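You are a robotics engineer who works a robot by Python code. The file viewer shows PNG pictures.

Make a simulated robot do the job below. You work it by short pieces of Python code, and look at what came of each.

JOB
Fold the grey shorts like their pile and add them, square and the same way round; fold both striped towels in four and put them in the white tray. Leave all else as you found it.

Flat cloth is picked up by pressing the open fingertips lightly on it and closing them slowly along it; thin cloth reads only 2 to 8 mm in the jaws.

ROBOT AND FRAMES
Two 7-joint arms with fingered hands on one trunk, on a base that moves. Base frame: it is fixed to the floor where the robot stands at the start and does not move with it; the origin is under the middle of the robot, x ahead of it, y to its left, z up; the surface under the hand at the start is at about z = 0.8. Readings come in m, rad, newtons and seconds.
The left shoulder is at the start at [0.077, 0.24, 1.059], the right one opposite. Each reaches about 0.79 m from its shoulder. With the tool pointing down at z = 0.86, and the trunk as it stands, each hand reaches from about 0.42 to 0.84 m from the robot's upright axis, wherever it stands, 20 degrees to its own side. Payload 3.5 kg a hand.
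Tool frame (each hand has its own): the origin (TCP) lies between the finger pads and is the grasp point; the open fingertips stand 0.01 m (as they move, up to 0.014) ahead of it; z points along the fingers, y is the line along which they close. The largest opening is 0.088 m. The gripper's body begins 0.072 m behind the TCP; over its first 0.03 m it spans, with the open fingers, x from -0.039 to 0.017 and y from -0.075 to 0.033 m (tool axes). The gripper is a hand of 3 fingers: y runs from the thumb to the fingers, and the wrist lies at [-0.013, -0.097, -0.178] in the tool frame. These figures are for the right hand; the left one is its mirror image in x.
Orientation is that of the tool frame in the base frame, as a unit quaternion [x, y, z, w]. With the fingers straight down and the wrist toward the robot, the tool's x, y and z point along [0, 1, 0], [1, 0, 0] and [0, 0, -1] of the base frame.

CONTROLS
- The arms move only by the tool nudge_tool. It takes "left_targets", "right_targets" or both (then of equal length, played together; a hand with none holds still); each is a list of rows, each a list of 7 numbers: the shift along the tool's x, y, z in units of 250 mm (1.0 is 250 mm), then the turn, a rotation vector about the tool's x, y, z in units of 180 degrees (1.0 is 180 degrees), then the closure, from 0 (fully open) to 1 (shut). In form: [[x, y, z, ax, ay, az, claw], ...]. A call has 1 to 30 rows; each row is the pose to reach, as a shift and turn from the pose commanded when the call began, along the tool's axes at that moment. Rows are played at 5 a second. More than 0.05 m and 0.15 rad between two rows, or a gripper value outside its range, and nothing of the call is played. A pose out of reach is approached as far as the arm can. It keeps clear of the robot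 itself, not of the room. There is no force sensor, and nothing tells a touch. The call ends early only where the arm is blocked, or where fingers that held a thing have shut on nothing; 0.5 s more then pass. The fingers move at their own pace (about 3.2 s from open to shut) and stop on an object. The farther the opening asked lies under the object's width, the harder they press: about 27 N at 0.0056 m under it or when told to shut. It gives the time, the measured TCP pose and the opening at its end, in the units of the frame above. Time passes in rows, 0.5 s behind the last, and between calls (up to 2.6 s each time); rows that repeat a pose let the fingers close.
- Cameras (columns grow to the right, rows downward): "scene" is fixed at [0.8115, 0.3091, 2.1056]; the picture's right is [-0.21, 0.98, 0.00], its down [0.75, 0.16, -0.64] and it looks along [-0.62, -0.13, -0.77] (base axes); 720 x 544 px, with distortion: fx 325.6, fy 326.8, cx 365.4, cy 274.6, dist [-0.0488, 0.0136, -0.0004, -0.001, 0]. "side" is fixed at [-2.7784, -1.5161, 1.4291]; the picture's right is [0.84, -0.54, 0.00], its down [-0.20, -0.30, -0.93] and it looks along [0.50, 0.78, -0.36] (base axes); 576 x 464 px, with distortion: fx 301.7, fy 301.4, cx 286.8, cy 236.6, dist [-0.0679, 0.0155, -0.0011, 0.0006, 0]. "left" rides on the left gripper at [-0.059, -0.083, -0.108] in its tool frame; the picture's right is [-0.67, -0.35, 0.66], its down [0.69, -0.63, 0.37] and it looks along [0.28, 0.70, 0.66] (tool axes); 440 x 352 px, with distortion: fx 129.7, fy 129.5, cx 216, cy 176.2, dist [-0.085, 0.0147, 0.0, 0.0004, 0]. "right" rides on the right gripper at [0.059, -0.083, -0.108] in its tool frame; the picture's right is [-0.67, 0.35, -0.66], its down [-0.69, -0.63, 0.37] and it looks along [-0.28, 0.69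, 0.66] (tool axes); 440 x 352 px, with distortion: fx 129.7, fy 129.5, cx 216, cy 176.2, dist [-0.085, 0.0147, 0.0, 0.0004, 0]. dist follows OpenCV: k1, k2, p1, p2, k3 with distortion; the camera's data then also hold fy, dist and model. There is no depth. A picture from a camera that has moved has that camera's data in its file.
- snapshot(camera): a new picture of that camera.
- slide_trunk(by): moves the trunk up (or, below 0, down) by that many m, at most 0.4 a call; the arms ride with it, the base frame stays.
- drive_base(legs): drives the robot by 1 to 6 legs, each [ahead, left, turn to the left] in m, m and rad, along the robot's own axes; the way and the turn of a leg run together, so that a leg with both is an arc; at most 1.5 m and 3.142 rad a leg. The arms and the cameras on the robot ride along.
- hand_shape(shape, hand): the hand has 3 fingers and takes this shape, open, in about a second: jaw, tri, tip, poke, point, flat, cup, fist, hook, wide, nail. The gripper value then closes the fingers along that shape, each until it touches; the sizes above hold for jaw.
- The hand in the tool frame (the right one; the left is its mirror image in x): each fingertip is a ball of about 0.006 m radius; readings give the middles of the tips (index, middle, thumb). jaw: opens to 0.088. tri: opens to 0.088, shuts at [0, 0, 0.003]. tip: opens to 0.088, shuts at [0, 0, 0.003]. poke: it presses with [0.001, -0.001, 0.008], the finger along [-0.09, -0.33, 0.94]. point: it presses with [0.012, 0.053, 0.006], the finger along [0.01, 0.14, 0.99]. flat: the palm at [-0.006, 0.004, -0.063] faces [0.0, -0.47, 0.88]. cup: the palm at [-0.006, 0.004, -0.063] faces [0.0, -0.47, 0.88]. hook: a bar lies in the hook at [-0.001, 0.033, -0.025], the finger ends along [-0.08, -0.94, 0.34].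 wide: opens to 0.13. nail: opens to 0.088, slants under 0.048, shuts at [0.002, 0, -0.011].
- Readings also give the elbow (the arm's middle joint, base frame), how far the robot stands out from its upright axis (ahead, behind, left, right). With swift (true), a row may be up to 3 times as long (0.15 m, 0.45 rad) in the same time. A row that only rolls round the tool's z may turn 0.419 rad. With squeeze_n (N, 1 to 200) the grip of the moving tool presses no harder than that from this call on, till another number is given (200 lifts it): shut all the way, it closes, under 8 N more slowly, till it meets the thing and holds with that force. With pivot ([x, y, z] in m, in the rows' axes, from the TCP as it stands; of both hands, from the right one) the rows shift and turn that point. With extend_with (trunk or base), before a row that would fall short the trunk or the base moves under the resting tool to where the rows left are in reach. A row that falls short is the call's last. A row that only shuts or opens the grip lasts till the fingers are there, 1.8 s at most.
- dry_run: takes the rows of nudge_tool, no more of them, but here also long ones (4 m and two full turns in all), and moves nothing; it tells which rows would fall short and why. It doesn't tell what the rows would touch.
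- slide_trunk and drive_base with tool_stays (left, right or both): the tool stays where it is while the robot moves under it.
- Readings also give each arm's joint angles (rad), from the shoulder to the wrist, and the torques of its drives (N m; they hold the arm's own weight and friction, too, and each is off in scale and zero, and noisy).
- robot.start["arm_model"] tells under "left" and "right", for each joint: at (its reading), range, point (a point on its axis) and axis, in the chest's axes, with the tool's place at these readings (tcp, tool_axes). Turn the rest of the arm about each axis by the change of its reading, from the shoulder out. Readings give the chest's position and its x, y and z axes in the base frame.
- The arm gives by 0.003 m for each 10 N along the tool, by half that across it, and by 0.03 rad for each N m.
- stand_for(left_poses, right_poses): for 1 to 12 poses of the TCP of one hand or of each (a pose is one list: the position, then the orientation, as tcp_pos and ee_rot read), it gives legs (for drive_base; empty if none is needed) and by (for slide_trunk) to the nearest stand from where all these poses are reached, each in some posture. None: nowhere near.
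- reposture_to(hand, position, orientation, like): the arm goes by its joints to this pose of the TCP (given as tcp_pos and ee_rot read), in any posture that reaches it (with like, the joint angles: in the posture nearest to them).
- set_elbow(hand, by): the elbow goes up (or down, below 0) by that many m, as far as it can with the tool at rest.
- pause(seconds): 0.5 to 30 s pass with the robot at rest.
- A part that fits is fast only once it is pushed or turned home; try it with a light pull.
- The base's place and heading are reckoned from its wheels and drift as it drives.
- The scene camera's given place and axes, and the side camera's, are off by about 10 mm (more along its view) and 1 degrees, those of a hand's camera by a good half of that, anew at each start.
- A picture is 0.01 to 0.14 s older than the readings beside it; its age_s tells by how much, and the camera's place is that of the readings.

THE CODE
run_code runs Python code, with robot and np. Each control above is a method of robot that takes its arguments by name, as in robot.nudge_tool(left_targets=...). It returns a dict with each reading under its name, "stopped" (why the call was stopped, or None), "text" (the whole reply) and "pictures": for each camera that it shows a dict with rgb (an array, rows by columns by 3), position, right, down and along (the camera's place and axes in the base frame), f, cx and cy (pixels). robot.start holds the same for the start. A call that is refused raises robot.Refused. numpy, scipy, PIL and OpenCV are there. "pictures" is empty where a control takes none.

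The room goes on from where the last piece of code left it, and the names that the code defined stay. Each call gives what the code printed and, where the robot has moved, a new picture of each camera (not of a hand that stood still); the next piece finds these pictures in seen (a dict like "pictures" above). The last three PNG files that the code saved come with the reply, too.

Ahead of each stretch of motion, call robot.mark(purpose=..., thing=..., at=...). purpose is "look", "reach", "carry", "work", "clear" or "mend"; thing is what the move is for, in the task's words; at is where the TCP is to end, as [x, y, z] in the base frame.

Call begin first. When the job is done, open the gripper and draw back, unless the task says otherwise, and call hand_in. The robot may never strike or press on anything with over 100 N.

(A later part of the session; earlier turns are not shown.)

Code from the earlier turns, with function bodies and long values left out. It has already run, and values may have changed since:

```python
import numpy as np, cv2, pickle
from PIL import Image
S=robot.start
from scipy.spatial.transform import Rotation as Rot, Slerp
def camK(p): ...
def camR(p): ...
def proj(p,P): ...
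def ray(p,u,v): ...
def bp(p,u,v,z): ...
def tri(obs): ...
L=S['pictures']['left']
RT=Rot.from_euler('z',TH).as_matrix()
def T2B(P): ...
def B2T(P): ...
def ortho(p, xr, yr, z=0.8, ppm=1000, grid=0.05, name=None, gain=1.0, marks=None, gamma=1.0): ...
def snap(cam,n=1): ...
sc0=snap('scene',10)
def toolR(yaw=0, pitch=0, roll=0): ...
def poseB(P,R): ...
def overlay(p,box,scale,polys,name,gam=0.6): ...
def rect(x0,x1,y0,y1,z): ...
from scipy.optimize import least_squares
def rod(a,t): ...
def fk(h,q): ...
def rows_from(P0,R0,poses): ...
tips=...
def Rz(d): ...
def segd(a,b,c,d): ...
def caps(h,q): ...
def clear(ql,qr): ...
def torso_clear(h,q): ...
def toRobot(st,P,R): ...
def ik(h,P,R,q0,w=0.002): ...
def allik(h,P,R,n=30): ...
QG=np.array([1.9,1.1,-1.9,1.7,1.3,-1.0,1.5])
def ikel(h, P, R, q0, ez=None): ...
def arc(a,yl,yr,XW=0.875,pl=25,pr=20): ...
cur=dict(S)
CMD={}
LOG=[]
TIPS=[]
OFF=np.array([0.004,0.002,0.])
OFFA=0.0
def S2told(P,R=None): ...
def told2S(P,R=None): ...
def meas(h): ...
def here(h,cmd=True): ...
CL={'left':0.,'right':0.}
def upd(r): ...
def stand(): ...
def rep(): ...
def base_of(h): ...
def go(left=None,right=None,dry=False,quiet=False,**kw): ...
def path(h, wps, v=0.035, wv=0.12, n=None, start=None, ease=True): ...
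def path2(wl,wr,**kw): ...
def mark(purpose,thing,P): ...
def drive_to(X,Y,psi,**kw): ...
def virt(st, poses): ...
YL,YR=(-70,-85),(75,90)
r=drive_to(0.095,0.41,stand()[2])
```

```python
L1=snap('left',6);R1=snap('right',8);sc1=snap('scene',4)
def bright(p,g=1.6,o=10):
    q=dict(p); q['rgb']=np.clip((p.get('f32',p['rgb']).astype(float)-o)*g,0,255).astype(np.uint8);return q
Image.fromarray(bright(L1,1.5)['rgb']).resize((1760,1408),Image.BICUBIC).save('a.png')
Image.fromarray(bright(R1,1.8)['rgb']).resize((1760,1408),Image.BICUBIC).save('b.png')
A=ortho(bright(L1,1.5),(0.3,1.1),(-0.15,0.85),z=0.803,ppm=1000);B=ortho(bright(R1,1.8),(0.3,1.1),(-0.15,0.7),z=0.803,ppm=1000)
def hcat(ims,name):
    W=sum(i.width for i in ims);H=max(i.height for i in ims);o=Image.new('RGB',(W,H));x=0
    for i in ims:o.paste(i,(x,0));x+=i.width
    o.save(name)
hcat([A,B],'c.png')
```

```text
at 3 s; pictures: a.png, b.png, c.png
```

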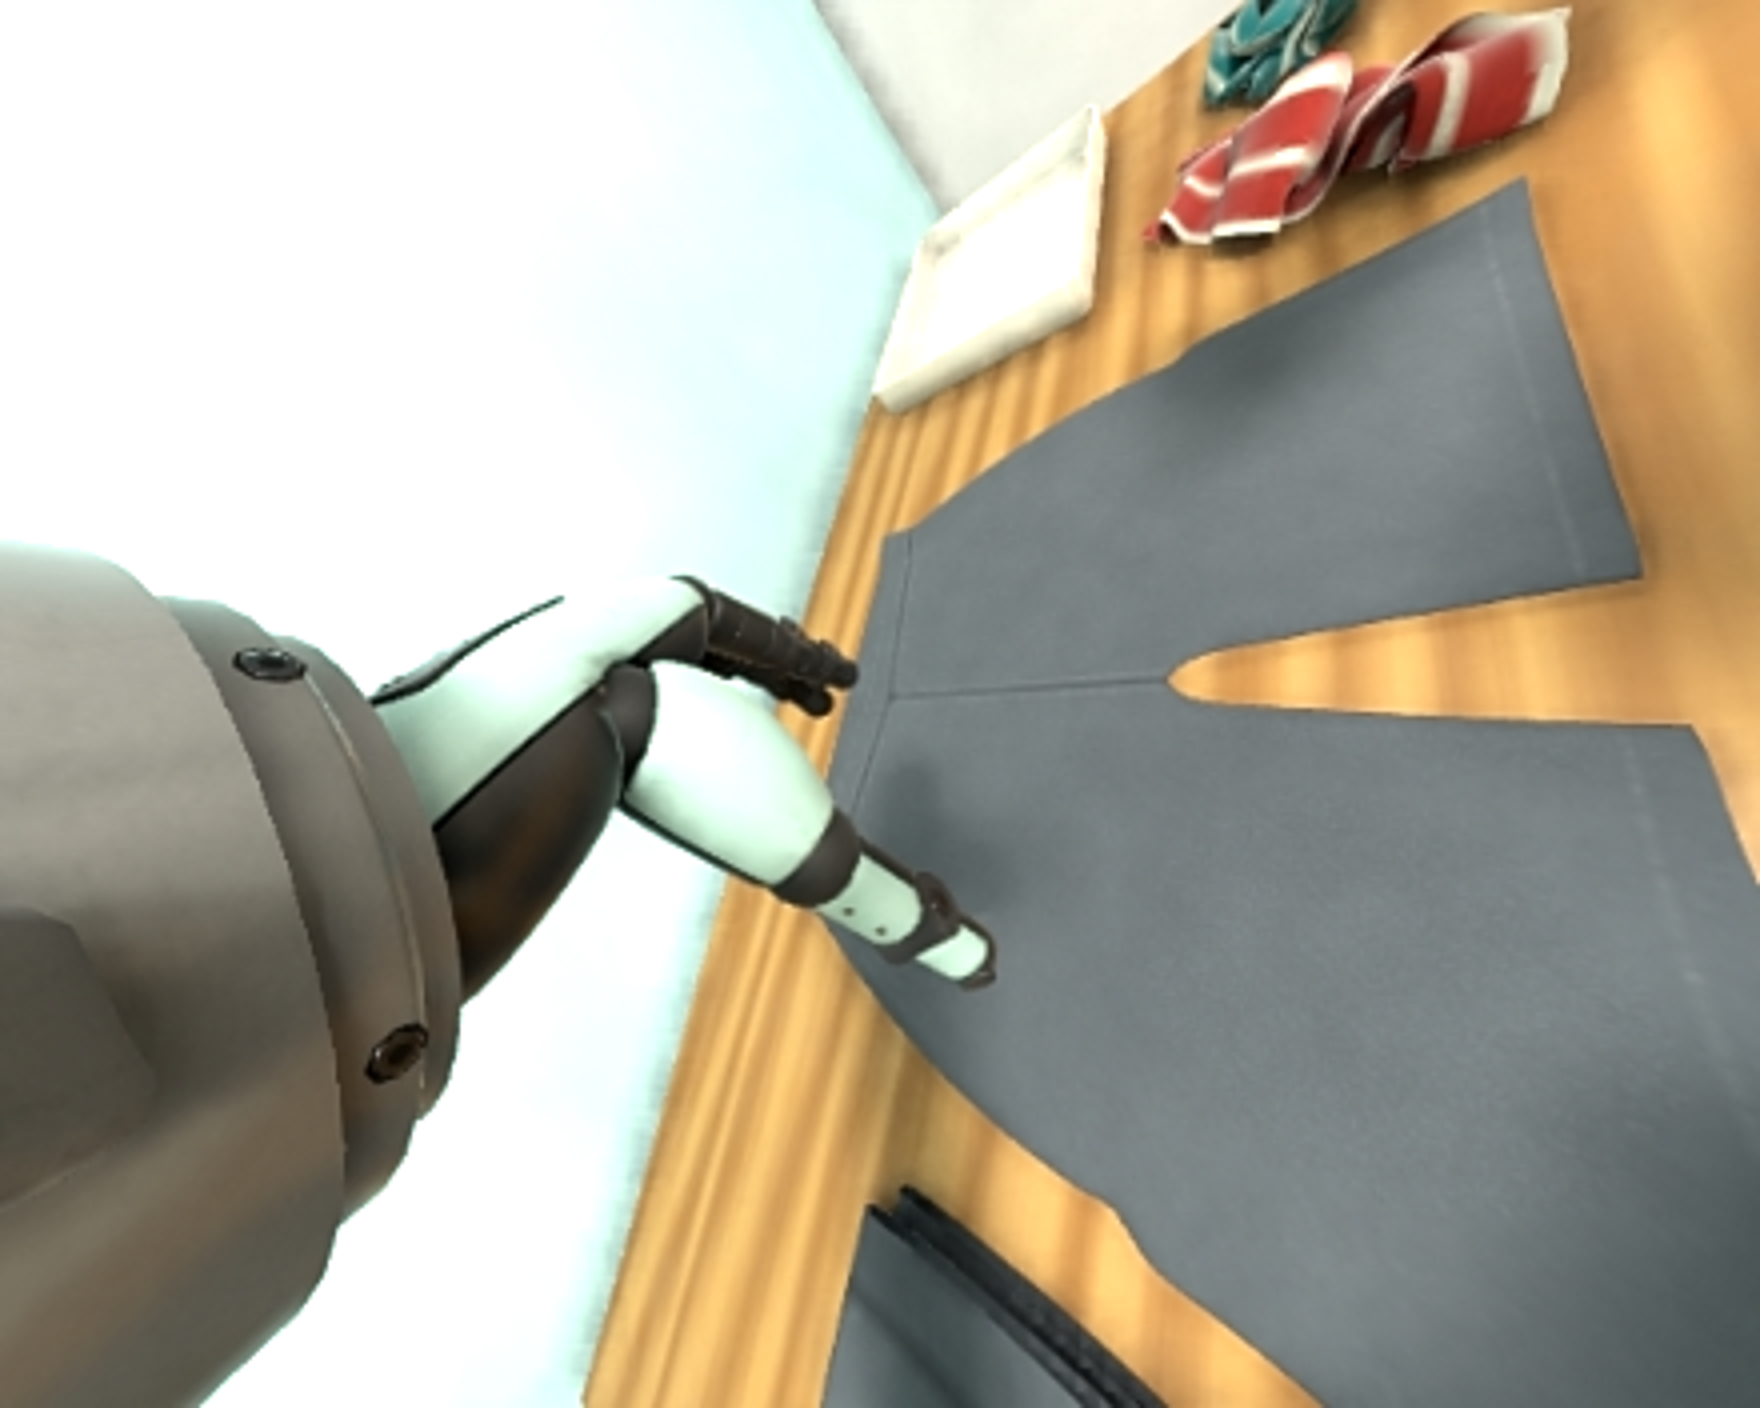

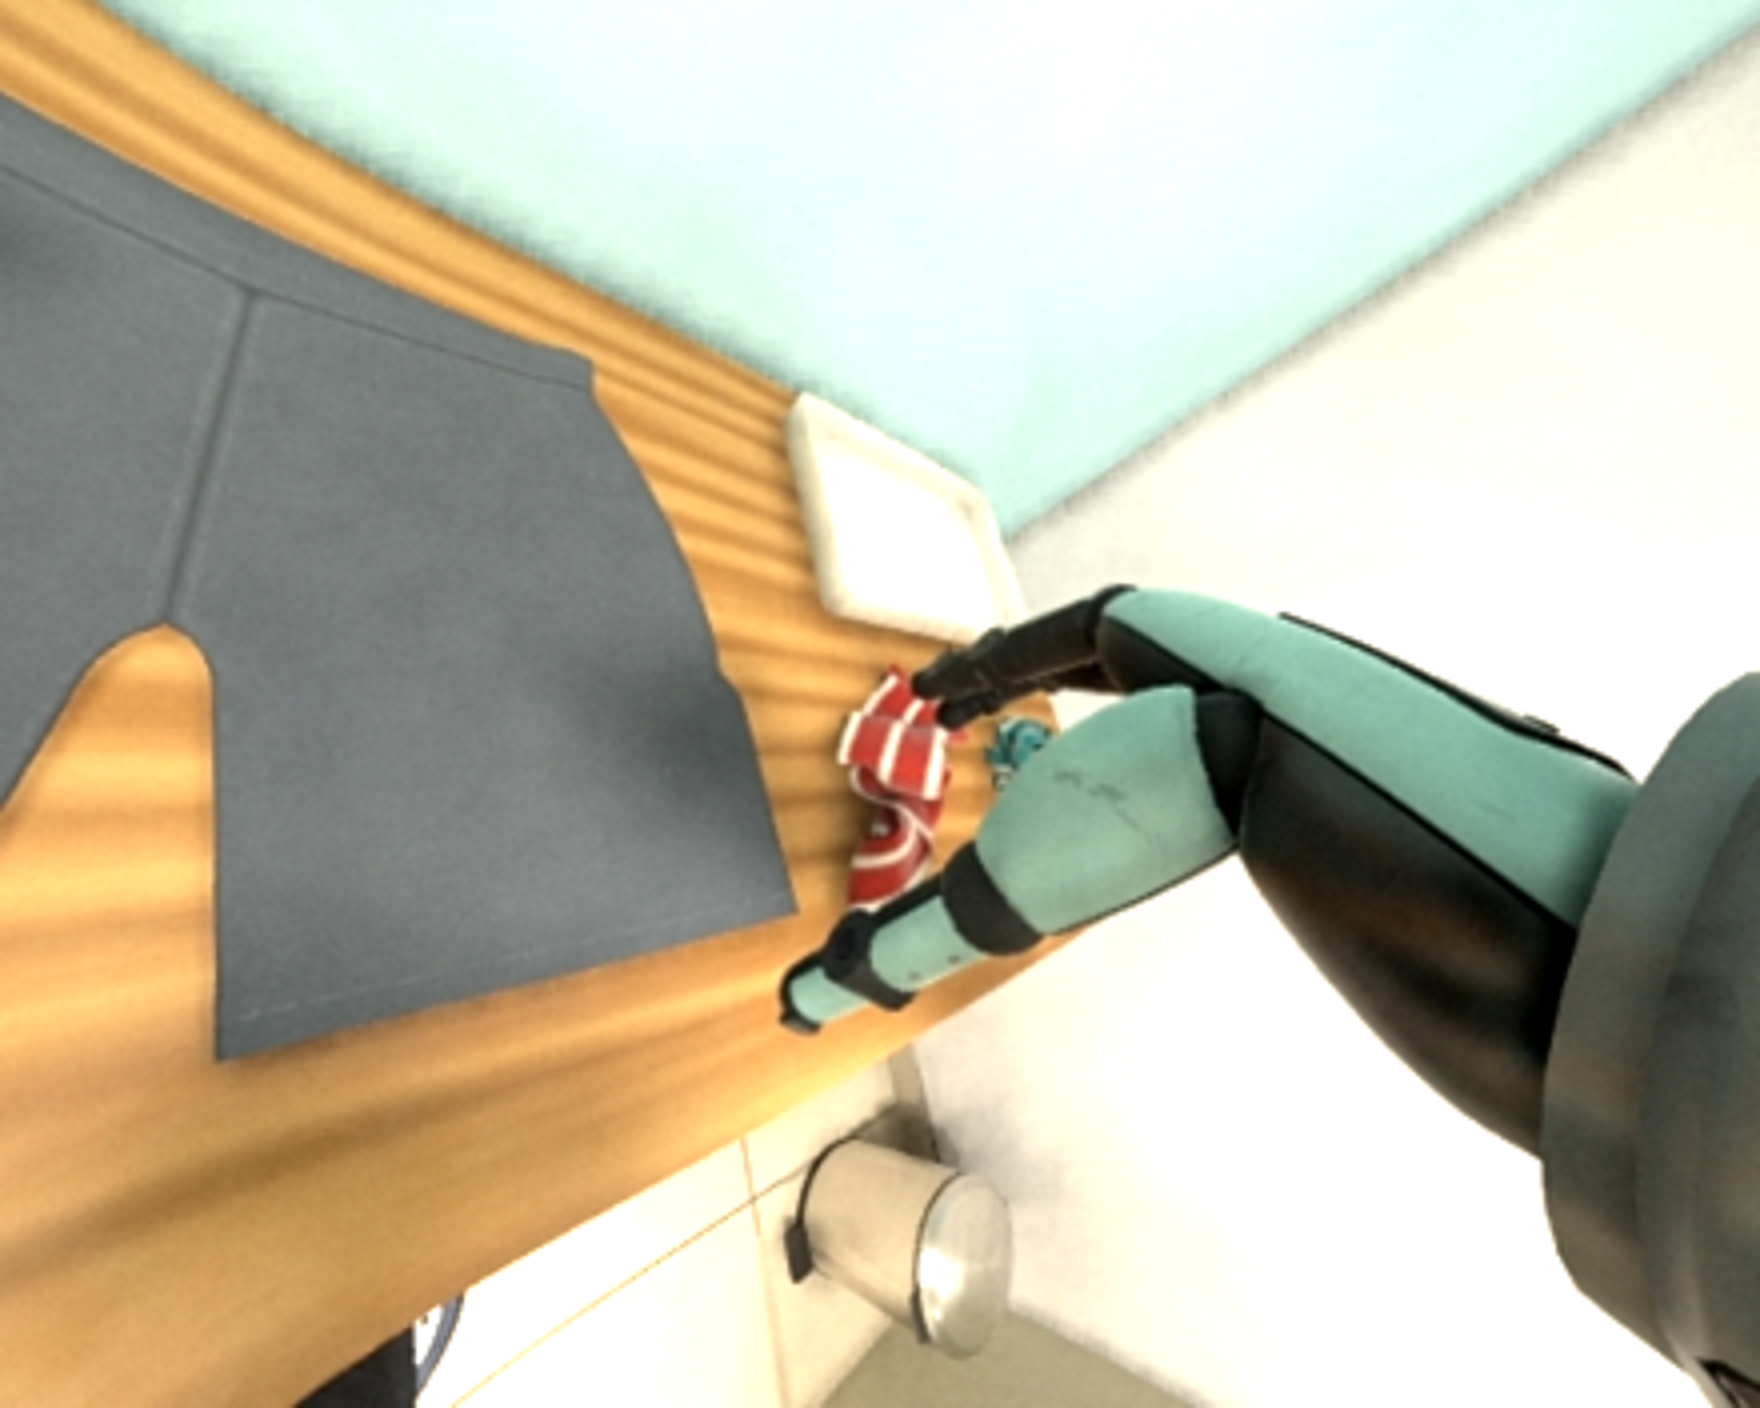

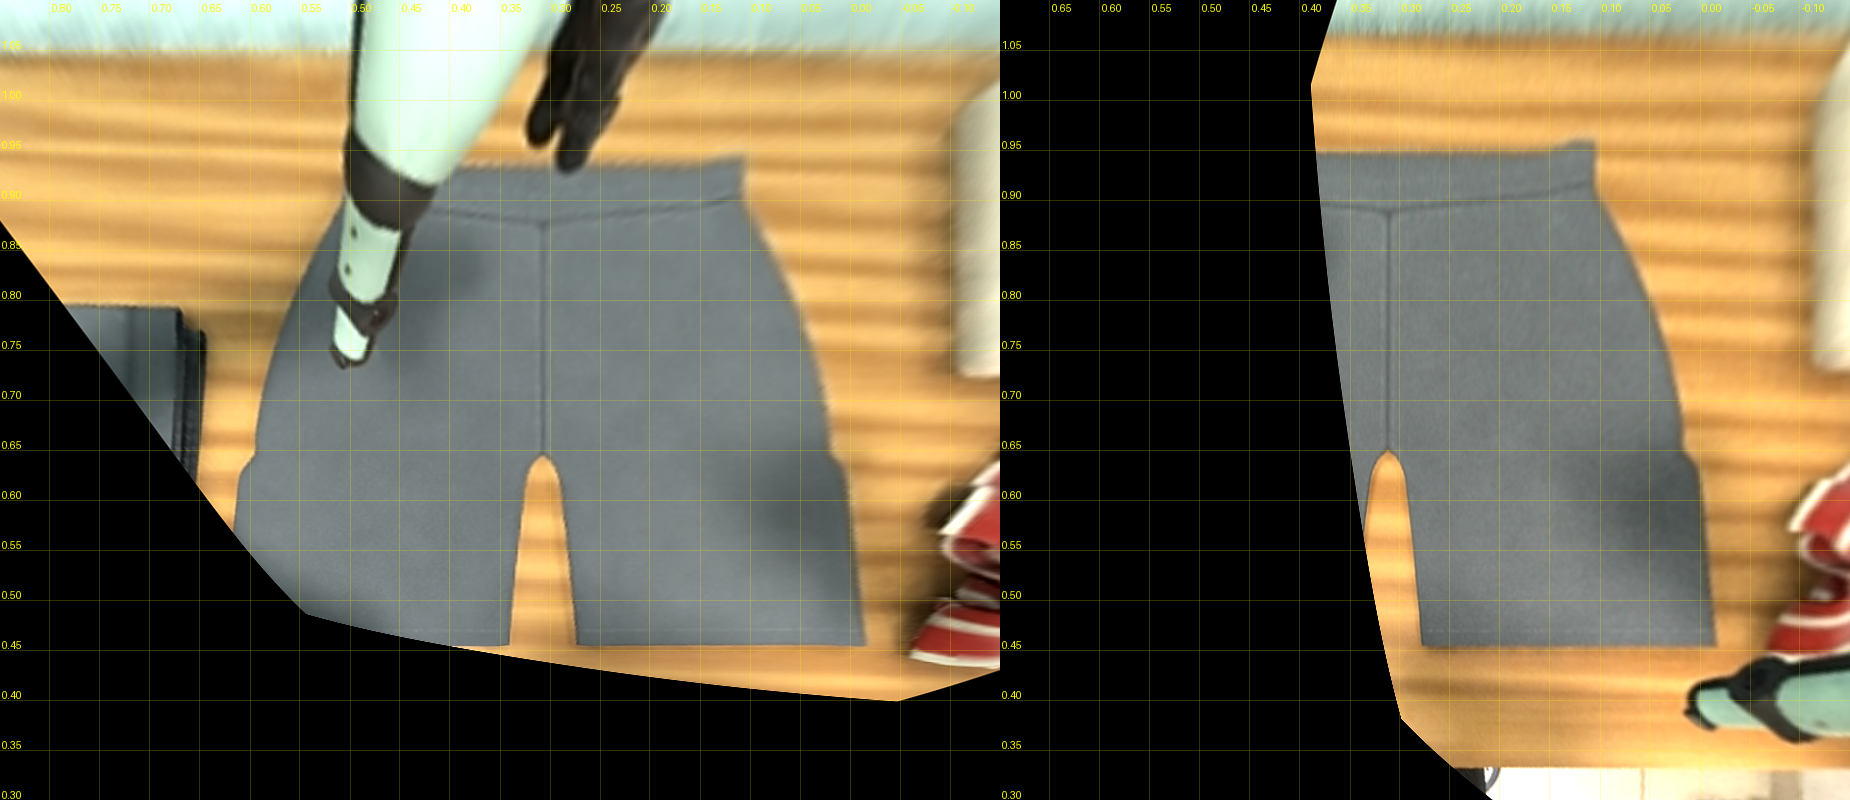

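```python
def pix(x,y,s): return np.array([x/s-.5,y/s-.5])
sp=lambda X,Y:proj(sc0,T2B([X,Y,0.803]))
OBS=[]
for n,xy in dict(hoR=(.4478,-.0115),hiR=(.4478,.2665),hiL=(.4483,.335),cr=(.636,.3005),V=(.866,.301),wR=(.927,.107),wL=(.925,.5),hoL=(.4485,.617)).items(): OBS.append(('scene',0,sc0,n,sp(*xy),0.35))
OBS.append(('scene',0,sc0,'tc',np.array([255.2,440.8]),0.6))
for n,xy in dict(hoR=(1524,178),hiR=(1642,576),hiL=(1693,726),cr=(1168,681),V=(891,697),wR=(883,539)).items(): OBS.append(('left',1,L1,n,pix(*xy,4),0.5))
for n,xy in dict(hoR=(797,910),hiR=(217,1061),cr=(167,625),V=(251,290),wR=(588,358)).items(): OBS.append(('right',1,R1,n,pix(*xy,4),0.5))
for n,xy in dict(hoR=(1014,634),cr=(683,1003),V=(528,855),wR=(543,675),tc=(1162,33),wL=(450,995)).items(): OBS.append(('left',0,L,n,pix(*xy,3),0.6))
names=sorted(set(o[3] for o in OBS))
def adj(p,d):
    q=dict(p);M=camR(p);M2=Rot.from_rotvec(d[3:]).as_matrix()@M
    q['position']=p['position']+M.T@d[:3];q['right'],q['down'],q['along']=M2;return q
def odo(p,o,c):
    q=dict(p);M=Rz(np.rad2deg(o[2]));q['position']=M@(p['position']-c)+c+[o[0],o[1],0]
    for k in('right','down','along'):q[k]=M@p[k]
    return q
tips1={h:np.array(cur[h+'_tcp_pos'])+np.array(cur[h+'_fingertips'])@Rot.from_quat(cur[h+'_ee_rot']).as_matrix().T for h in ('left','right')}
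print('own tips',proj(L1,tips1['left'])*4+2,proj(R1,tips1['right'])*4+2)
overlay(sc1,(415,335,545,380),13,[([p],'red') for h in tips1 for p in tips1[h]],'c.png')
c1=np.array([-0.22,0.368,0])
def unpack(x): return dict(scene=x[0:6],left=x[6:12],right=x[12:18]),x[18:21],x[21],dict(zip(names,x[22:].reshape(-1,3)))
def res(x):
    D,o,zt,PT=unpack(x);r=[]
    for cam,k,p,n,uv,s in OBS:
        q=adj(p,D[cam])
        if k==1:q=odo(q,o,c1)
        r+=list((proj(q,PT[n])-uv)/s)
    r+=list(D['scene']/([.008,.008,.015]+[.012]*3))+list(D['left']/([.004]*3+[.007]*3))+list(D['right']/([.004]*3+[.007]*3))+list(o/[.005,.005,.006])+[(zt-0.8)/0.005]
    for n in names: r.append((PT[n][2]-zt-(0 if n=='tc' else 0.002))/(0.02 if n[0]=='w' else 0.0007))
    return np.array(r)
x0=np.r_[np.zeros(21),0.8,np.concatenate([bp(sc0,*[o[4] for o in OBS if o[3]==n][0],0.802) for n in names])]
sol=least_squares(res,x0,x_scale=0.01);D,o,zt,PT=unpack(sol.x)
print({k:np.round(v,4) for k,v in D.items()},np.round(o,4),zt,'rms',np.sqrt(np.mean(sol.fun[:2*len(OBS)]**2)))
for n in names:print(n,np.round(B2T(PT[n]),4))
cov=np.linalg.inv(sol.jac.T@sol.jac);print('sd',np.round(np.sqrt(np.diag(cov))[:25],4))
```

```text
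own tips [[837.03989955 688.29955409]
 [812.7611555  716.83794568]
 [956.28552038 975.63188943]] [[896.53682763 686.33841223]
 [918.90615564 711.49774543]
 [773.09336736 972.41276658]]
{'scene': array([ 0.0002, -0.0041, -0.0129,  0.0015, -0.003 , -0.0004]), 'left': array([-0.0026,  0.0001, -0.0024,  0.0026, -0.0001, -0.004 ]), 'right': array([-0.0031,  0.0025,  0.0053,  0.0008,  0.0029,  0.0014])} [ 0.0019 -0.0031 -0.0007] 0.8028447464579103 rms 0.6896001731292416
V [0.8751 0.3056 0.805 ]
cr [0.6438 0.3052 0.8044]
hiL [0.4538 0.34   0.8048]
hiR [0.4541 0.2716 0.8049]
hoL [0.4553 0.6243 0.8048]
hoR [ 0.4537 -0.0125  0.8055]
tc [ 0.3362 -0.5432  0.8025]
wL [0.9345 0.4956 0.8189]
wR [0.937  0.1094 0.8088]
sd [0.0068 0.0065 0.0096 0.005  0.005  0.0046 0.003  0.003  0.0027 0.004
 0.0046 0.0034 0.003  0.003  0.0028 0.0049 0.0057 0.0046 0.0024 0.0032
 0.003  0.0033 0.0041 0.0055 0.0034]
at 3 s; pictures: c.png
```

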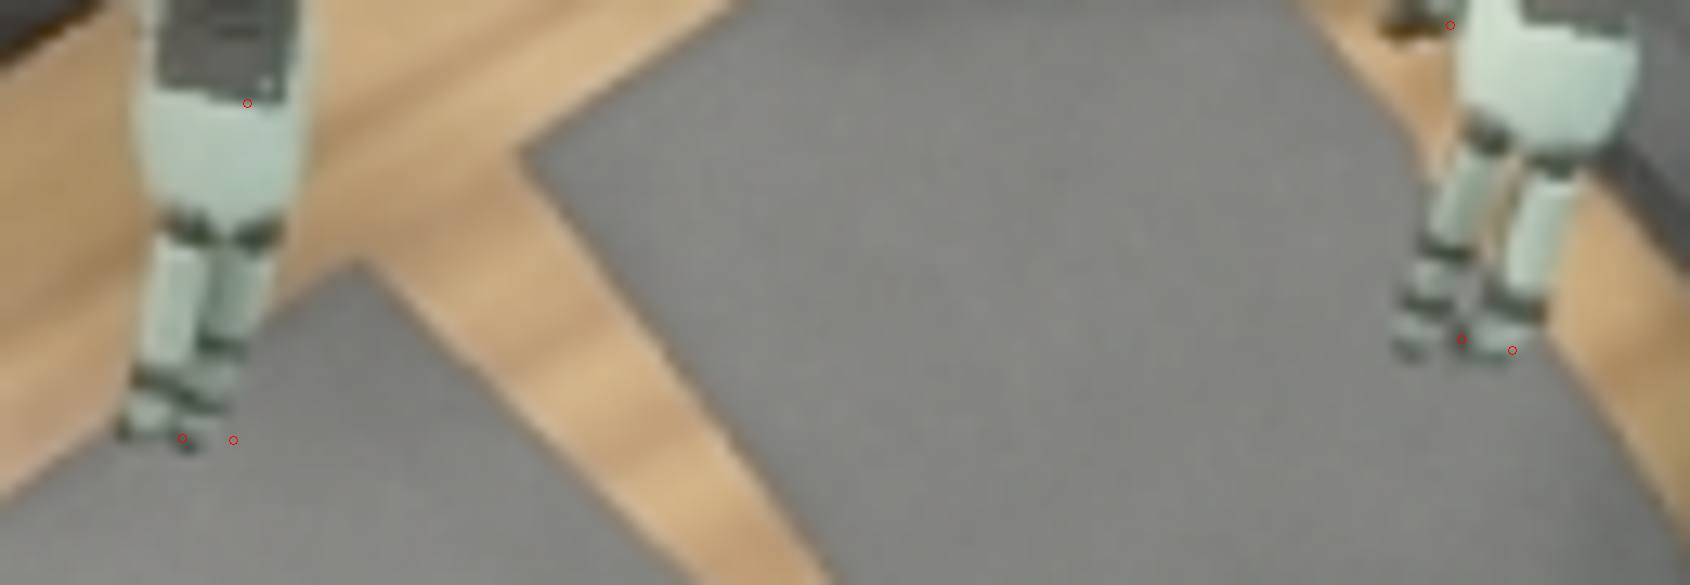

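```python
TOBS=[]
def spx(x,y,s,o): return pix(x,y,s)+o
TOBS+=[(0,tips['right'][:2].mean(0),spx(197,600,12,[290,360])),(0,tips['left'][:2].mean(0),spx(1560,506,12,[290,360]))]
TOBS+=[(1,tips1['right'][:2].mean(0),spx(161,433,13,[415,335])),(1,tips1['left'][:2].mean(0),spx(1442,345,13,[415,335]))]
OWN={'left':(L1,[(843,673),(818,702),(975,975)]),'right':(R1,[(928,683),(952,712),(800,1015)])}
def res2(x):
    r=list(res(x[:-6]));D,o,zt,PT=unpack(x[:-6]);vo=x[-6:].reshape(2,3)
    for k,P,uv in TOBS:
        if k==1:P=Rz(np.rad2deg(o[2]))@(P-c1)+c1+[o[0],o[1],0]
        r+=list((proj(adj(sc0,D['scene']),P)-uv)/0.6)
    for h,(p,uvs) in OWN.items():
        Rm=Rot.from_quat(cur[h+'_ee_rot']).as_matrix();sx=np.array([1 if h=='right' else -1,1,1])
        for i in range(3): r+=list((proj(adj(p,D[h]),tips1[h][i]+Rm@(vo[i//2]*sx))-pix(*uvs[i],4))/1.0)
    return np.r_[r,vo.ravel()/0.002]
sol2=least_squares(res2,np.r_[sol.x,np.zeros(6)],x_scale=0.01);D,o,zt,PT=unpack(sol2.x[:-6])
print({k:np.round(v,4) for k,v in D.items()},np.round(o,4),zt,'rms',np.sqrt(np.mean(sol2.fun[:2*len(OBS)]**2)),np.round(sol2.fun[-26:],1))
for n in names:print(n,np.round(B2T(PT[n]),4))
cov=np.linalg.inv(sol2.jac.T@sol2.jac);print('sd',np.round(np.sqrt(np.diag(cov))[:25],4))
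```

```text
{'scene': array([-0.0017, -0.0022,  0.0029,  0.0053, -0.0056,  0.0051]), 'left': array([-0.0028,  0.0026,  0.0011,  0.0062,  0.0005, -0.0015]), 'right': array([-0.0072, -0.0012,  0.0081,  0.0004,  0.0092,  0.0058])} [ 0.0019 -0.0062 -0.0015] 0.8020427829804557 rms 0.695771614581199 [ 0.9  0.3 -0.8 -0.2 -0.5 -0.2 -0.6 -0.1 -0.2  0.1 -0.   0.1 -0.1  0.3
 -0.1  0.4 -0.5 -0.2  0.1 -0.7  0.2  0.5 -0.7 -0.3 -1.4  0.1]
V [0.8728 0.3068 0.8042]
cr [0.6437 0.3055 0.8036]
hiL [0.4552 0.3394 0.804 ]
hiR [0.4557 0.2714 0.804 ]
hoL [0.4559 0.6208 0.804 ]
hoR [ 0.4564 -0.0104  0.8046]
tc [ 0.342  -0.5362  0.8018]
wL [0.9312 0.4958 0.8182]
wR [0.9346 0.1126 0.8077]
sd [0.0052 0.0054 0.0049 0.0046 0.0042 0.0032 0.0014 0.0013 0.0016 0.0035
 0.0039 0.0026 0.0014 0.0014 0.0018 0.0043 0.0045 0.0034 0.0016 0.0024
 0.0028 0.0021 0.0023 0.0028 0.0022]
at 3 s; pictures: none, as the robot has not moved
```

```python
DC=dict(D); OFF=np.array([0.003,0.0065,0.]); OFFA=0.086; ZT=0.802
def fix(cam,p):
    if cam=='side': return p
    q=adj(p,DC[cam])
    if cam!='scene':
        q['position']=T2B(told2S(q['position']));M=Rz(-OFFA)
        for k in('right','down','along'):q[k]=M@q[k]
    return q
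def cam(c,n=3): return fix(c,snap(c,n))
SC0=fix('scene',sc0)
def repost(h,P,R,like):
    Pb,Rb=S2told(P,R)
    r=robot.reposture_to(hand=h,position=[float(a) for a in Pb],orientation=[float(a) for a in Rot.from_matrix(Rb).as_quat()],like=[float(a) for a in like]);upd(r)
    CMD[h]=(Pb,Rb)
    if r['stopped']: print('!!',r['text']);CMD.pop(h)
    rep();return r
GL=np.array([0.879,0.142,0.812]);GR=np.array([0.486,0.023,0.812])
q,e=ikel('right',*toRobot(stand(),GR+[0,0,.12],toolR(62)),QG);print(np.round(q,2),e)
mark('reach','grey shorts, hem corner',GR)
repost('right',GR+[0,0,.12],toolR(62),q);
```

```text
[ 1.99  0.75 -1.62  1.31  2.83 -1.26 -0.79] 0.00020616985556223998
t 8.5 stopped None stand [  0.101   0.411 -45.258] chest z 1.0645
left [0.6605 0.4344 1.0226] w 0.0877  yaw -45 z [-0.  0. -1.] q [-0.35  1.48  1.16  2.23  2.14 -1.8   1.09] elbow [0.52 0.75 1.06]
right [0.4862 0.0234 0.9321] w 0.0878 cmd-meas [-0.2 -0.4 -0.1] rot 0.001 yaw 62 z [ 0.  0. -1.] q [ 1.93  0.76 -1.52  1.32  2.75 -1.31 -0.73] elbow [ 0.16 -0.08  1.14]
at 9 s; pictures: scene, right, side
```

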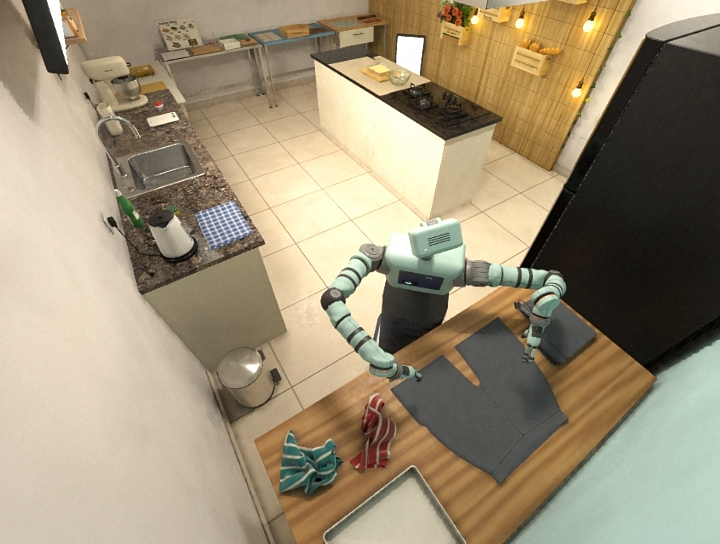

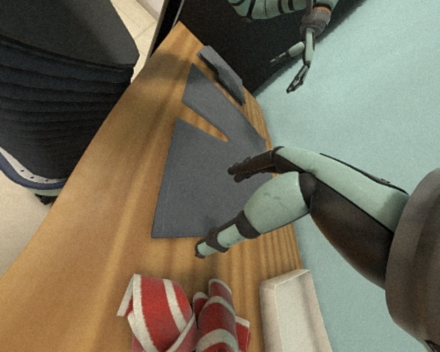

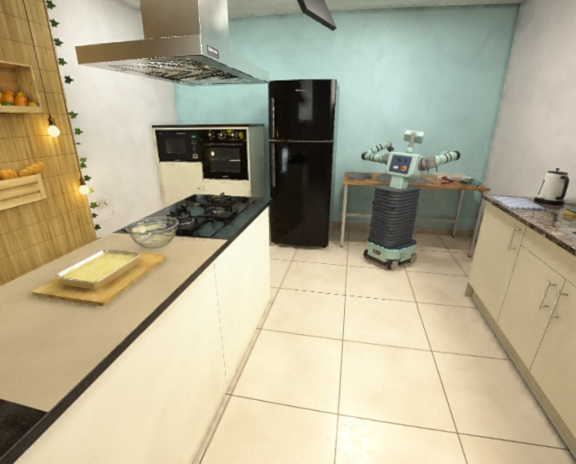

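```python
YC=0.3055
def farc(h,a,p=None):
    t=a/180
    X,r,y0,y1,pp={'left':(0.869,0.144,-62,-90,25),'right':(0.495,0.260,62,90,20)}[h]
    P=np.array([X,YC-r*np.cos(np.deg2rad(a)),0.812+r*np.sin(np.deg2rad(a))])
    return P,Rot.from_euler('x',-pp*t,degrees=True).as_matrix()@toolR(y0+(y1-y0)*t),1.0
st=stand()
for ride in (0.15,0.17):
    s2=(st[0],st[1]+ride,st[2])
    l=[(GL+[0,0,.1],toolR(-62),0),(GL,toolR(-62),0)]+[farc('left',a) for a in (0,20,40,58)]+virt(s2,[farc('left',a) for a in (122,140,160,180)])
    r_=[(GR+[0,0,.1],toolR(62),0),(GR,toolR(62),0)]+[farc('right',a) for a in (0,25,50,72)]+virt(s2,[farc('right',a) for a in (108,130,155,180)])
    l+=virt(s2,[(l0[0]+[0,.07,.02],l0[1]) for l0 in [farc('left',180)]]);r_+=virt(s2,[(l0[0]+[0,.07,.02],l0[1]) for l0 in [farc('right',180)]])
    go(l,r_,dry=True)
R2=cam('right',6)
A=ortho(bright(R2,1.8),(0.3,0.75),(-0.3,0.35),z=0.804,ppm=1500,marks=[(0.4564,-0.0104),(0.4557,.2714)],name='a.png')
```

```text
right hand would fall short: row 9, 10, 11 (row 9: the arm would meet the robot's body; short by 0.102 m and 0.07 rad; no clear posture reaches the last pose from here; it does with the base 0.0 m ahead and 0.2 to the left; with extend_with the robot looks for a place from which the rows are in reach)
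right hand would fall short: row 9, 10, 11 (row 9: the arm would meet the robot's body; short by 0.061 m and 0.052 rad; no clear posture reaches the last pose from here; it does with the base 0.0 m ahead and 0.2 to the left; with extend_with the robot looks for a place from which the rows are in reach)
at 9 s; pictures: scene, side, a.png
```

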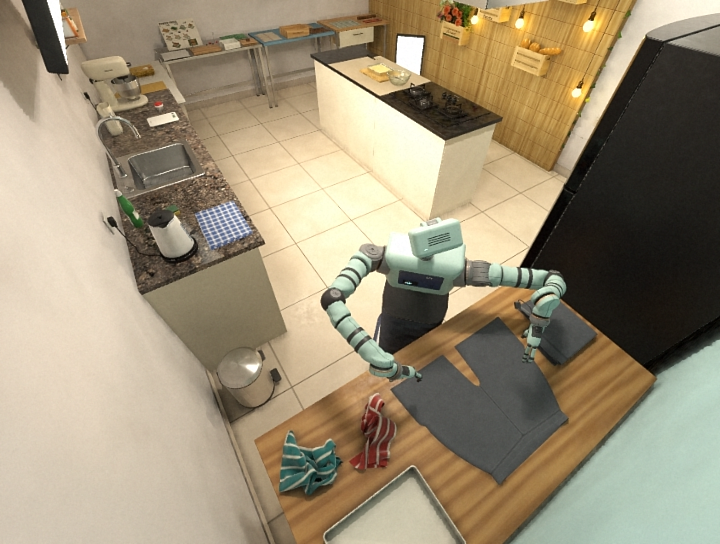

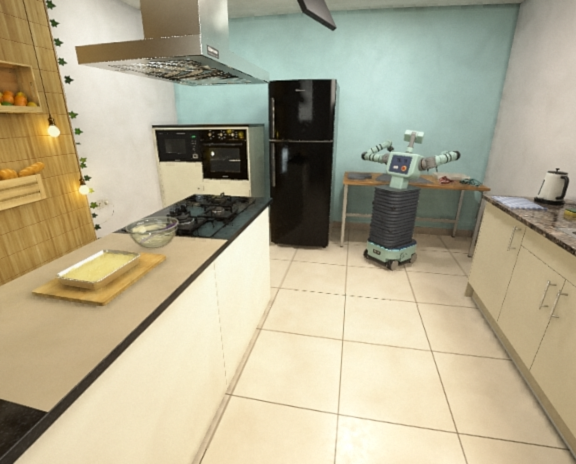

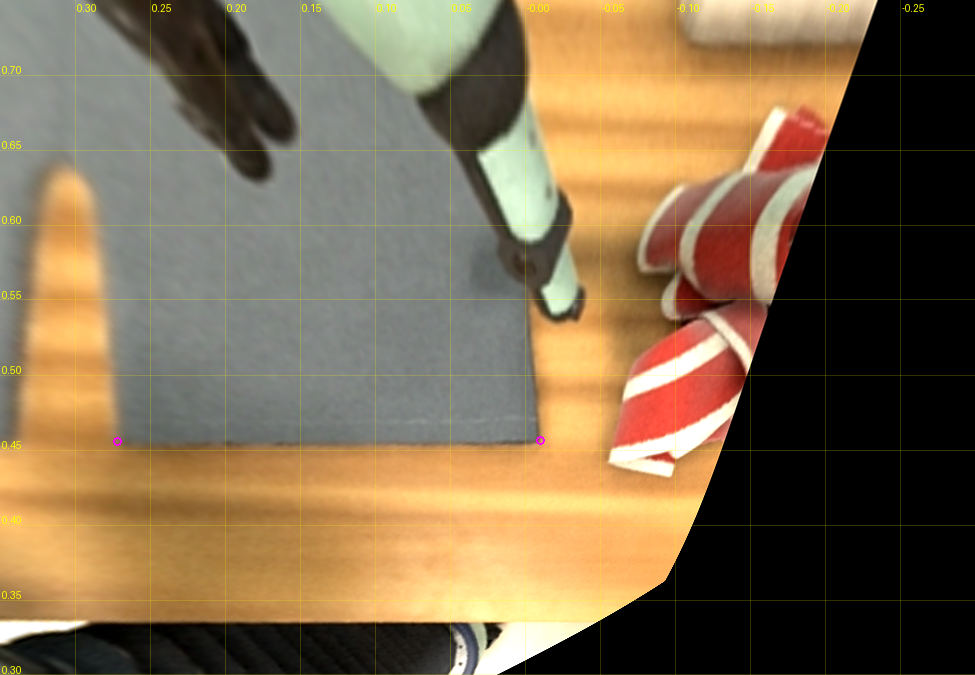

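```python
import io,contextlib
def dry(l=None,r=None):
    with contextlib.redirect_stdout(io.StringIO()): res_=go(l,r,dry=True)
    return ' // '.join(x.split('; no clear')[0].split('; the last')[0].split('; with extend')[0] for x in res_['text'].split('\n') if 'fingertips at' not in x)
FP={'left':(0.869,0.144,-62,-90,25),'right':(0.495,0.260,62,90,20)}
def farc(h,a):
    t=a/180
    X,r,y0,y1,pp=FP[h]
    P=np.array([X,YC-r*np.cos(np.deg2rad(a)),0.812+r*np.sin(np.deg2rad(a))])
    return P,Rot.from_euler('x',-pp*t,degrees=True).as_matrix()@toolR(y0+(y1-y0)*t),1.0
for pr in (20,5):
 FP['right']=(0.495,0.260,62,90,pr)
 for ride,dpsi in ((0.2,0),(0.23,0),(0.26,0),(0.2,8),(0.23,8),(0.26,-8)):
    s2=(st[0],st[1]+ride,st[2]+dpsi)
    l=[(GL+[0,0,.1],toolR(-62),0),(GL,toolR(-62),0)]+[farc('left',a) for a in (0,20,40,58)]+virt(s2,[farc('left',a) for a in (130,145,160,180)])
    r_=[(GR+[0,0,.1],toolR(62),0),(GR,toolR(62),0)]+[farc('right',a) for a in (0,25,50,65)]+virt(s2,[farc('right',a) for a in (115,130,155,180)])
    l+=virt(s2,[(l0[0]+[0,.05,.02],l0[1]) for l0 in [farc('left',180)]]);r_+=virt(s2,[(l0[0]+[0,.05,.02],l0[1]) for l0 in [farc('right',180)]])
    print(pr,ride,dpsi,dry(l,r_))
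```

```text
20 0.2 0 right hand would fall short: row 10, 11 (row 10: the arm would meet the robot's body; short by 0.094 m and 0.07 rad
20 0.23 0 right hand would fall short: row 11 (row 11: the arm would meet the robot's body; short by 0.054 m and 0.0 rad
20 0.26 0 right hand would fall short: row 11 (row 11: the arm would meet the robot's body; short by 0.018 m and 0.0 rad
20 0.2 8 right hand would fall short: row 11 (row 11: the arm would meet the robot's body; short by 0.009 m and 0.0 rad
20 0.23 8 every row is in reach
20 0.26 -8 right hand would fall short: row 9, 10, 11 (row 9: the arm would meet the robot's body; short by 0.038 m and 0.035 rad
5 0.2 0 right hand would fall short: row 11 (row 11: the arm would meet the robot's body; short by 0.027 m and 0.0 rad
5 0.23 0 every row is in reach
5 0.26 0 every row is in reach
5 0.2 8 every row is in reach
5 0.23 8 every row is in reach
5 0.26 -8 right hand would fall short: row 11 (row 11: the arm would meet the robot's body; short by 0.053 m and 0.0 rad
at 9 s; pictures: scene, side
```

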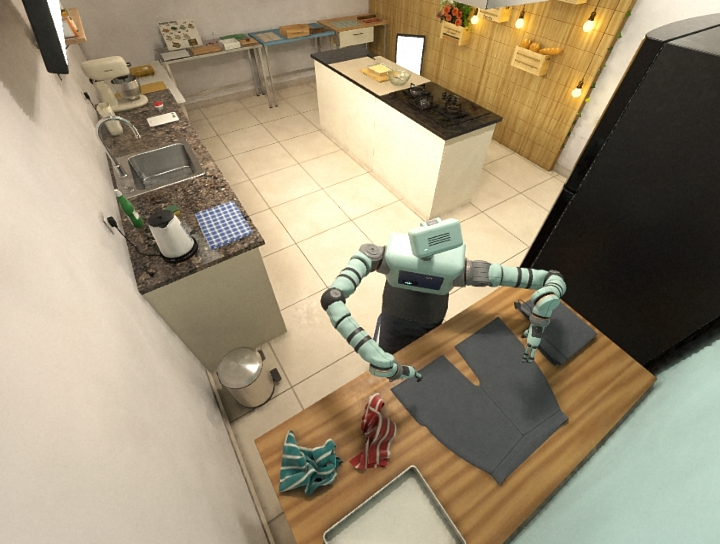

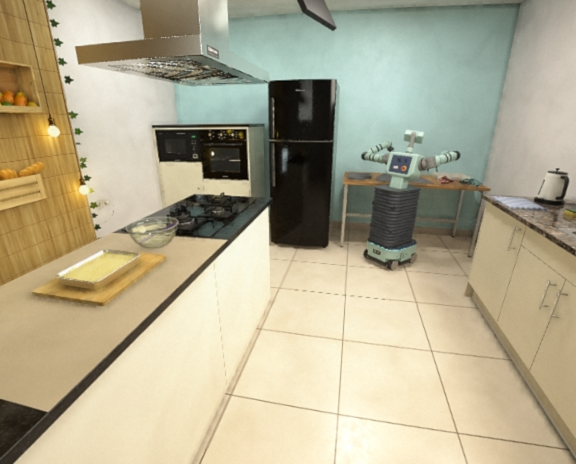

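```python
FP['right']=(0.495,0.260,62,90,15)
for am in (95,105,115):
 for ride,dpsi in ((0.21,6),(0.23,6)):
    s2=(st[0],st[1]+ride,st[2]+dpsi)
    f=lambda h:[farc(h,a) for a in (0,30,60,80,am)]+virt(s2,[farc(h,a) for a in (am,130,155,180)])+virt(s2,[(l0[0]+[0,.05,.02],l0[1]) for l0 in [farc(h,180)]])
    print(am,ride,dpsi,dry([(GL+[0,0,.1],toolR(-62),0)]+f('left'),[(GR+[0,0,.1],toolR(62),0)]+f('right')))
```

```text
95 0.21 6 left hand would fall short: row 7 (row 7: the arm is stretched; short by 0.017 m and 0.0 rad; another posture of the arm reaches the last pose
95 0.23 6 left hand would fall short: row 7, 8 (row 7: the arm is stretched; short by 0.036 m and 0.017 rad; another posture of the arm reaches the last pose
105 0.21 6 right hand would fall short: row 6 (row 6: the arm would meet the robot's body; short by 0.03 m and 0.017 rad
105 0.23 6 left hand would fall short: row 7 (row 7: the arm is stretched; short by 0.012 m and 0.0 rad; another posture of the arm reaches the last pose // right hand would fall short: row 6 (row 6: the arm would meet the robot's body; short by 0.03 m and 0.017 rad; another posture of the arm reaches the last pose
115 0.21 6 right hand would fall short: row 6, 7 (row 6: the arm would meet the robot's body; short by 0.072 m and 0.052 rad
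115 0.23 6 right hand would fall short: row 6, 7 (row 6: the arm would meet the robot's body; short by 0.072 m and 0.052 rad; another posture of the arm reaches the last pose
at 9 s; pictures: scene, side
```

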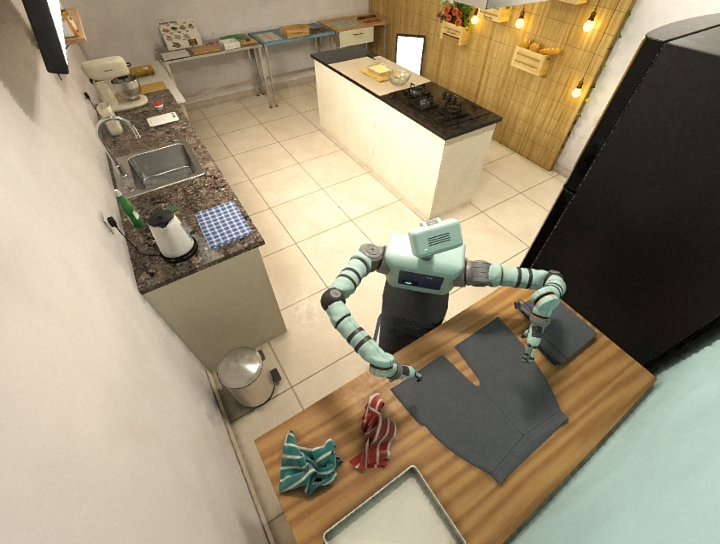

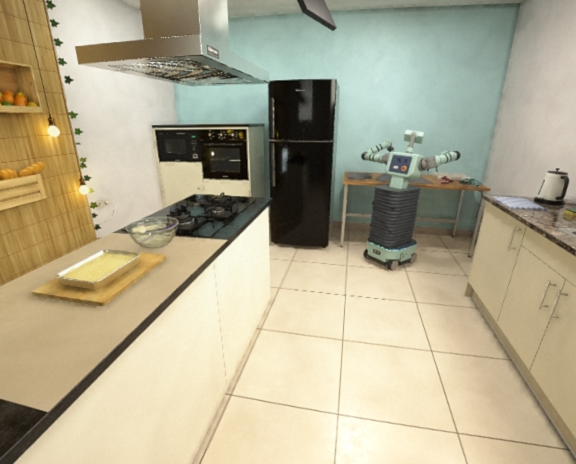

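```python
mark('reach','grey shorts, waist and hem corners',GL)
pp=path2([(np.array([0.83,0.19,0.90]),toolR(-58),0.45),(np.r_[GL[:2],0.832],toolR(-62),0.5)],[(np.r_[GR[:2],0.832],toolR(62),0.5)])
print(len(pp['left']),dry(pp['left'],pp['right']))
go(**pp)
print(cur['left_fingertips'],cur['right_fingertips'],cur['left_joint torques'],cur['right_joint torques'])
```

```text
14 left hand would fall short: row 11, 12, 13, 14 (row 11: joint 1, 2 at its end (1 is at the shoulder); short by 0.03 m and 0.017 rad; another posture of the arm reaches the last pose
!! clock: 11.9
left_tcp_pos: [0.4416, 0.728, 0.9068]
left_ee_rot: [0.78, 0.626, -0.001, -0.001]
left_width: 0.047
left_shape: jaw
left_fingertips: [[-0.0047, 0.0288, 0.0039], [0.0098, 0.0302, 0.0027], [0.0006, -0.0299, 0.0033]]
left_joint angles: [-1.126, 2.545, 1.101, 1.157, 2.316, -0.731, 0.162]
left_joint torques: [12.82, -1.38, 4.78, -2.09, -0.05, 0.32, 0.07]
left_elbow: [0.068, 0.791, 1.158]
left hand out of reach, approached as far as the arm can: row 11 (row 11: joint 1, 2 at its end (1 is at the shoulder); short by 0.03 m and 0.017 rad)
right_tcp_pos: [0.3251, 0.3667, 0.8498]
right_ee_rot: [-0.149, 0.989, 0.0, 0.0]
right_width: 0.0525
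right_shape: jaw
right_fingertips: [[0.005, 0.0306, 0.0042], [-0.0089, 0.0314, 0.0031], [0.0002, -0.0329, 0.0039]]
right_joint angles: [1.703, 0.702, -1.389, 1.319, 2.519, -1.262, -0.731]
right_joint torques: [13.71, 3.95, 5.29, -0.53, 0.33, 0.18, 0.07]
right_elbow: [0.177, 0.059, 1.068]
left joints allow a turn about the tool's z of: [0.0, -0.349]
right joints allow a turn about the tool's z of: [0.698, -1.047]
trunk travel left (down, up): [-0.148, 0.307]
robot x, y, heading: [-0.2216, 0.368, -0.003]
stands out: [0.72, 0.26, 0.5, 0.38]
chest position: [-0.1734, 0.3689, 1.0639]
chest axes: [[0.9681, -0.0018, -0.2505], [0.0017, 1.0, -0.0009], [0.2505, 0.0005, 0.9681]]
t 11.9 stopped None stand [  0.101   0.411 -45.258] chest z 1.0639
left [0.8239 0.1957 0.9068] w 0.047  yaw -58 z [-0.  0. -1.] q [-1.13  2.54  1.1   1.16  2.32 -0.73  0.16] elbow [0.6  0.5  1.16]
right [0.4858 0.0231 0.8498] w 0.0525  yaw 62 z [ 0.  0. -1.] q [ 1.7   0.7  -1.39  1.32  2.52 -1.26 -0.73] elbow [ 0.16 -0.09  1.07]
[[-0.0047, 0.0288, 0.0039], [0.0098, 0.0302, 0.0027], [0.0006, -0.0299, 0.0033]] [[0.005, 0.0306, 0.0042], [-0.0089, 0.0314, 0.0031], [0.0002, -0.0329, 0.0039]] [12.82, -1.38, 4.78, -2.09, -0.05, 0.32, 0.07] [13.71, 3.95, 5.29, -0.53, 0.33, 0.18, 0.07]
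at 12 s; pictures: scene, right, left, side
```

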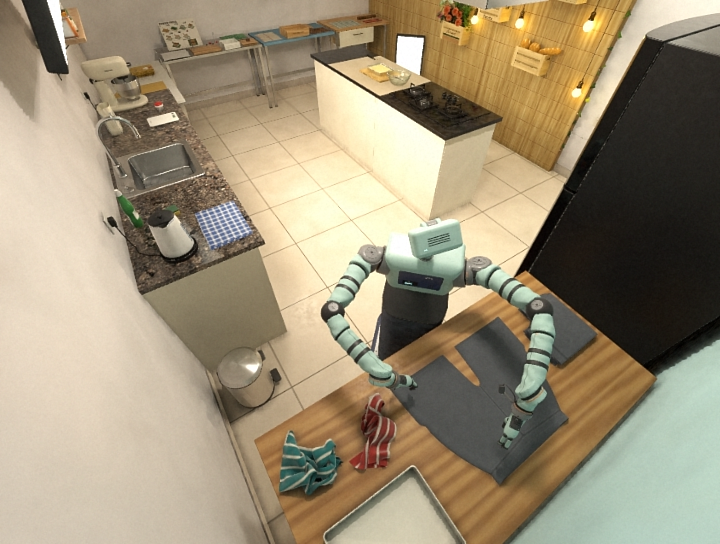

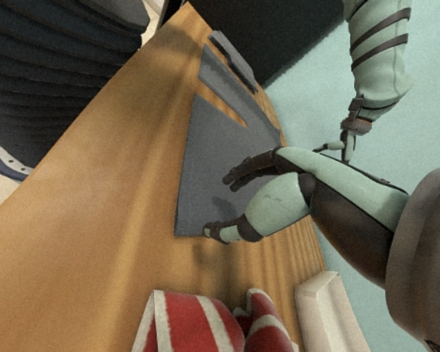

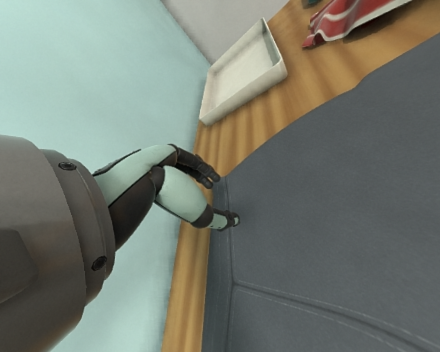

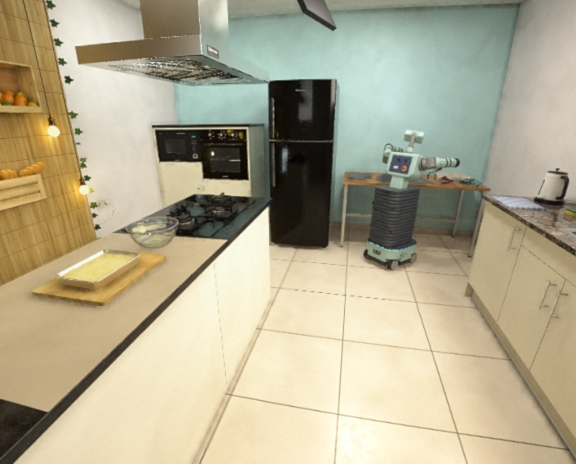

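```python
CL['left']=0.465;CL['right']=0.40
q,e=ikel('left',*toRobot(stand(),np.r_[GL[:2],0.90],toolR(-62)),[1.65,0.9,-1.7,0.7,2.5,-0.86,-0.3]);print(np.round(q,2),e)
mark('reach','grey shorts, waist corner',GL)
try:
    r=repost('left',np.r_[GL[:2],0.90],toolR(-62),q)
except robot.Refused as ex: print('refused',ex)
```

```text
[ 1.85  1.03 -1.89  0.76  2.57 -0.89 -0.15] 9.247554501824046e-06
t 16.3 stopped None stand [  0.101   0.411 -45.258] chest z 1.0645
left [0.88   0.1415 0.8998] w 0.047 cmd-meas [-1.   0.5  0.2] rot 0.003 yaw -62 z [-0.  0. -1.] q [ 1.81  1.03 -1.78  0.77  2.46 -0.91 -0.1 ] elbow [0.63 0.43 1.12]
right [0.4858 0.023  0.8497] w 0.0525  yaw 62 z [ 0.  0. -1.] q [ 1.7   0.7  -1.39  1.32  2.52 -1.26 -0.73] elbow [ 0.16 -0.09  1.07]
at 16 s; pictures: scene, left, side
```

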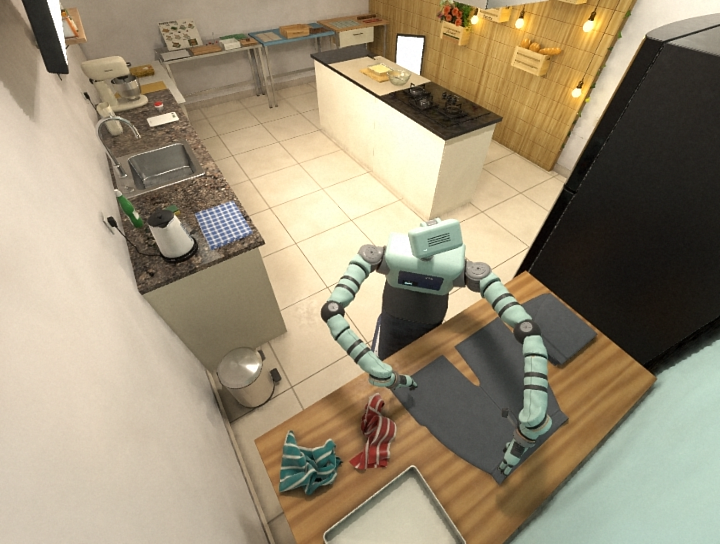

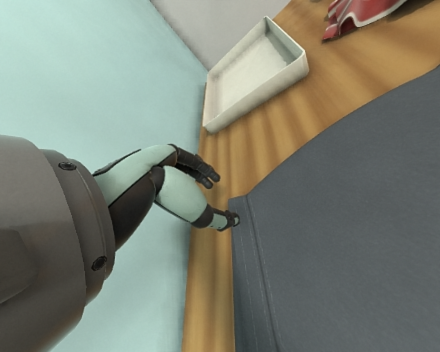

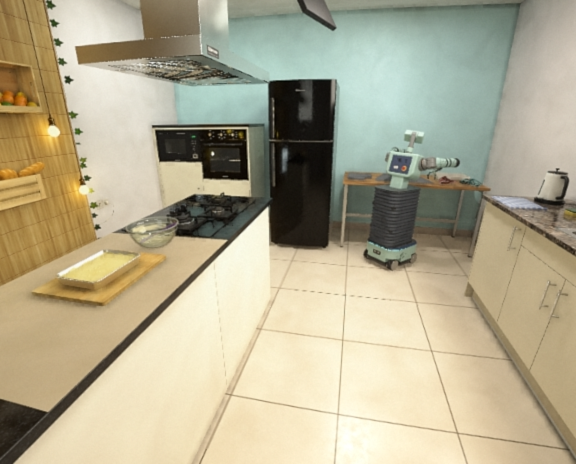

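```python
def tipsat(h,P,R,w=None):
    t=np.array(cur[h+'_fingertips']).copy()
    if w is not None: t[:2,1]=w/2+.006;t[2,1]=-w/2-.006
    return P+t@R.T
L3=cam('left',4);R3=cam('right',6)
A=ortho(bright(L3,1.7),(0.78,1.0),(0.02,0.26),z=0.805,ppm=3500,grid=0.02,marks=tipsat('left',GL,toolR(-62),0.046))
B=ortho(bright(R3,2.0),(0.40,0.62),(-0.08,0.16),z=0.804,ppm=3500,grid=0.02,marks=tipsat('right',GR,toolR(62),0.046))
hcat([A,B],'a.png')
Image.fromarray(bright(L3,1.8)['rgb'][140:300,170:330]).resize((1120,1120),Image.BICUBIC).save('b.png')
s1=(st[0],st[1]+0.14,st[2]);s2=(st[0],st[1]+0.22,st[2]+6)
def f(h,G,y,a1): return [(G,toolR(y),0)]+[farc(h,a) for a in np.linspace(0,a1,5)]+virt(s2,[farc(h,a) for a in np.linspace(180-a1,180,6)])+virt(s2,[(l0[0]+[0,.05,.02],l0[1]) for l0 in [farc(h,180)]])
print(dry(f('left',GL,-62,61),f('right',GR,62,74.4)))
```

```text
every row is in reach
at 16 s; pictures: scene, side, a.png, b.png
```

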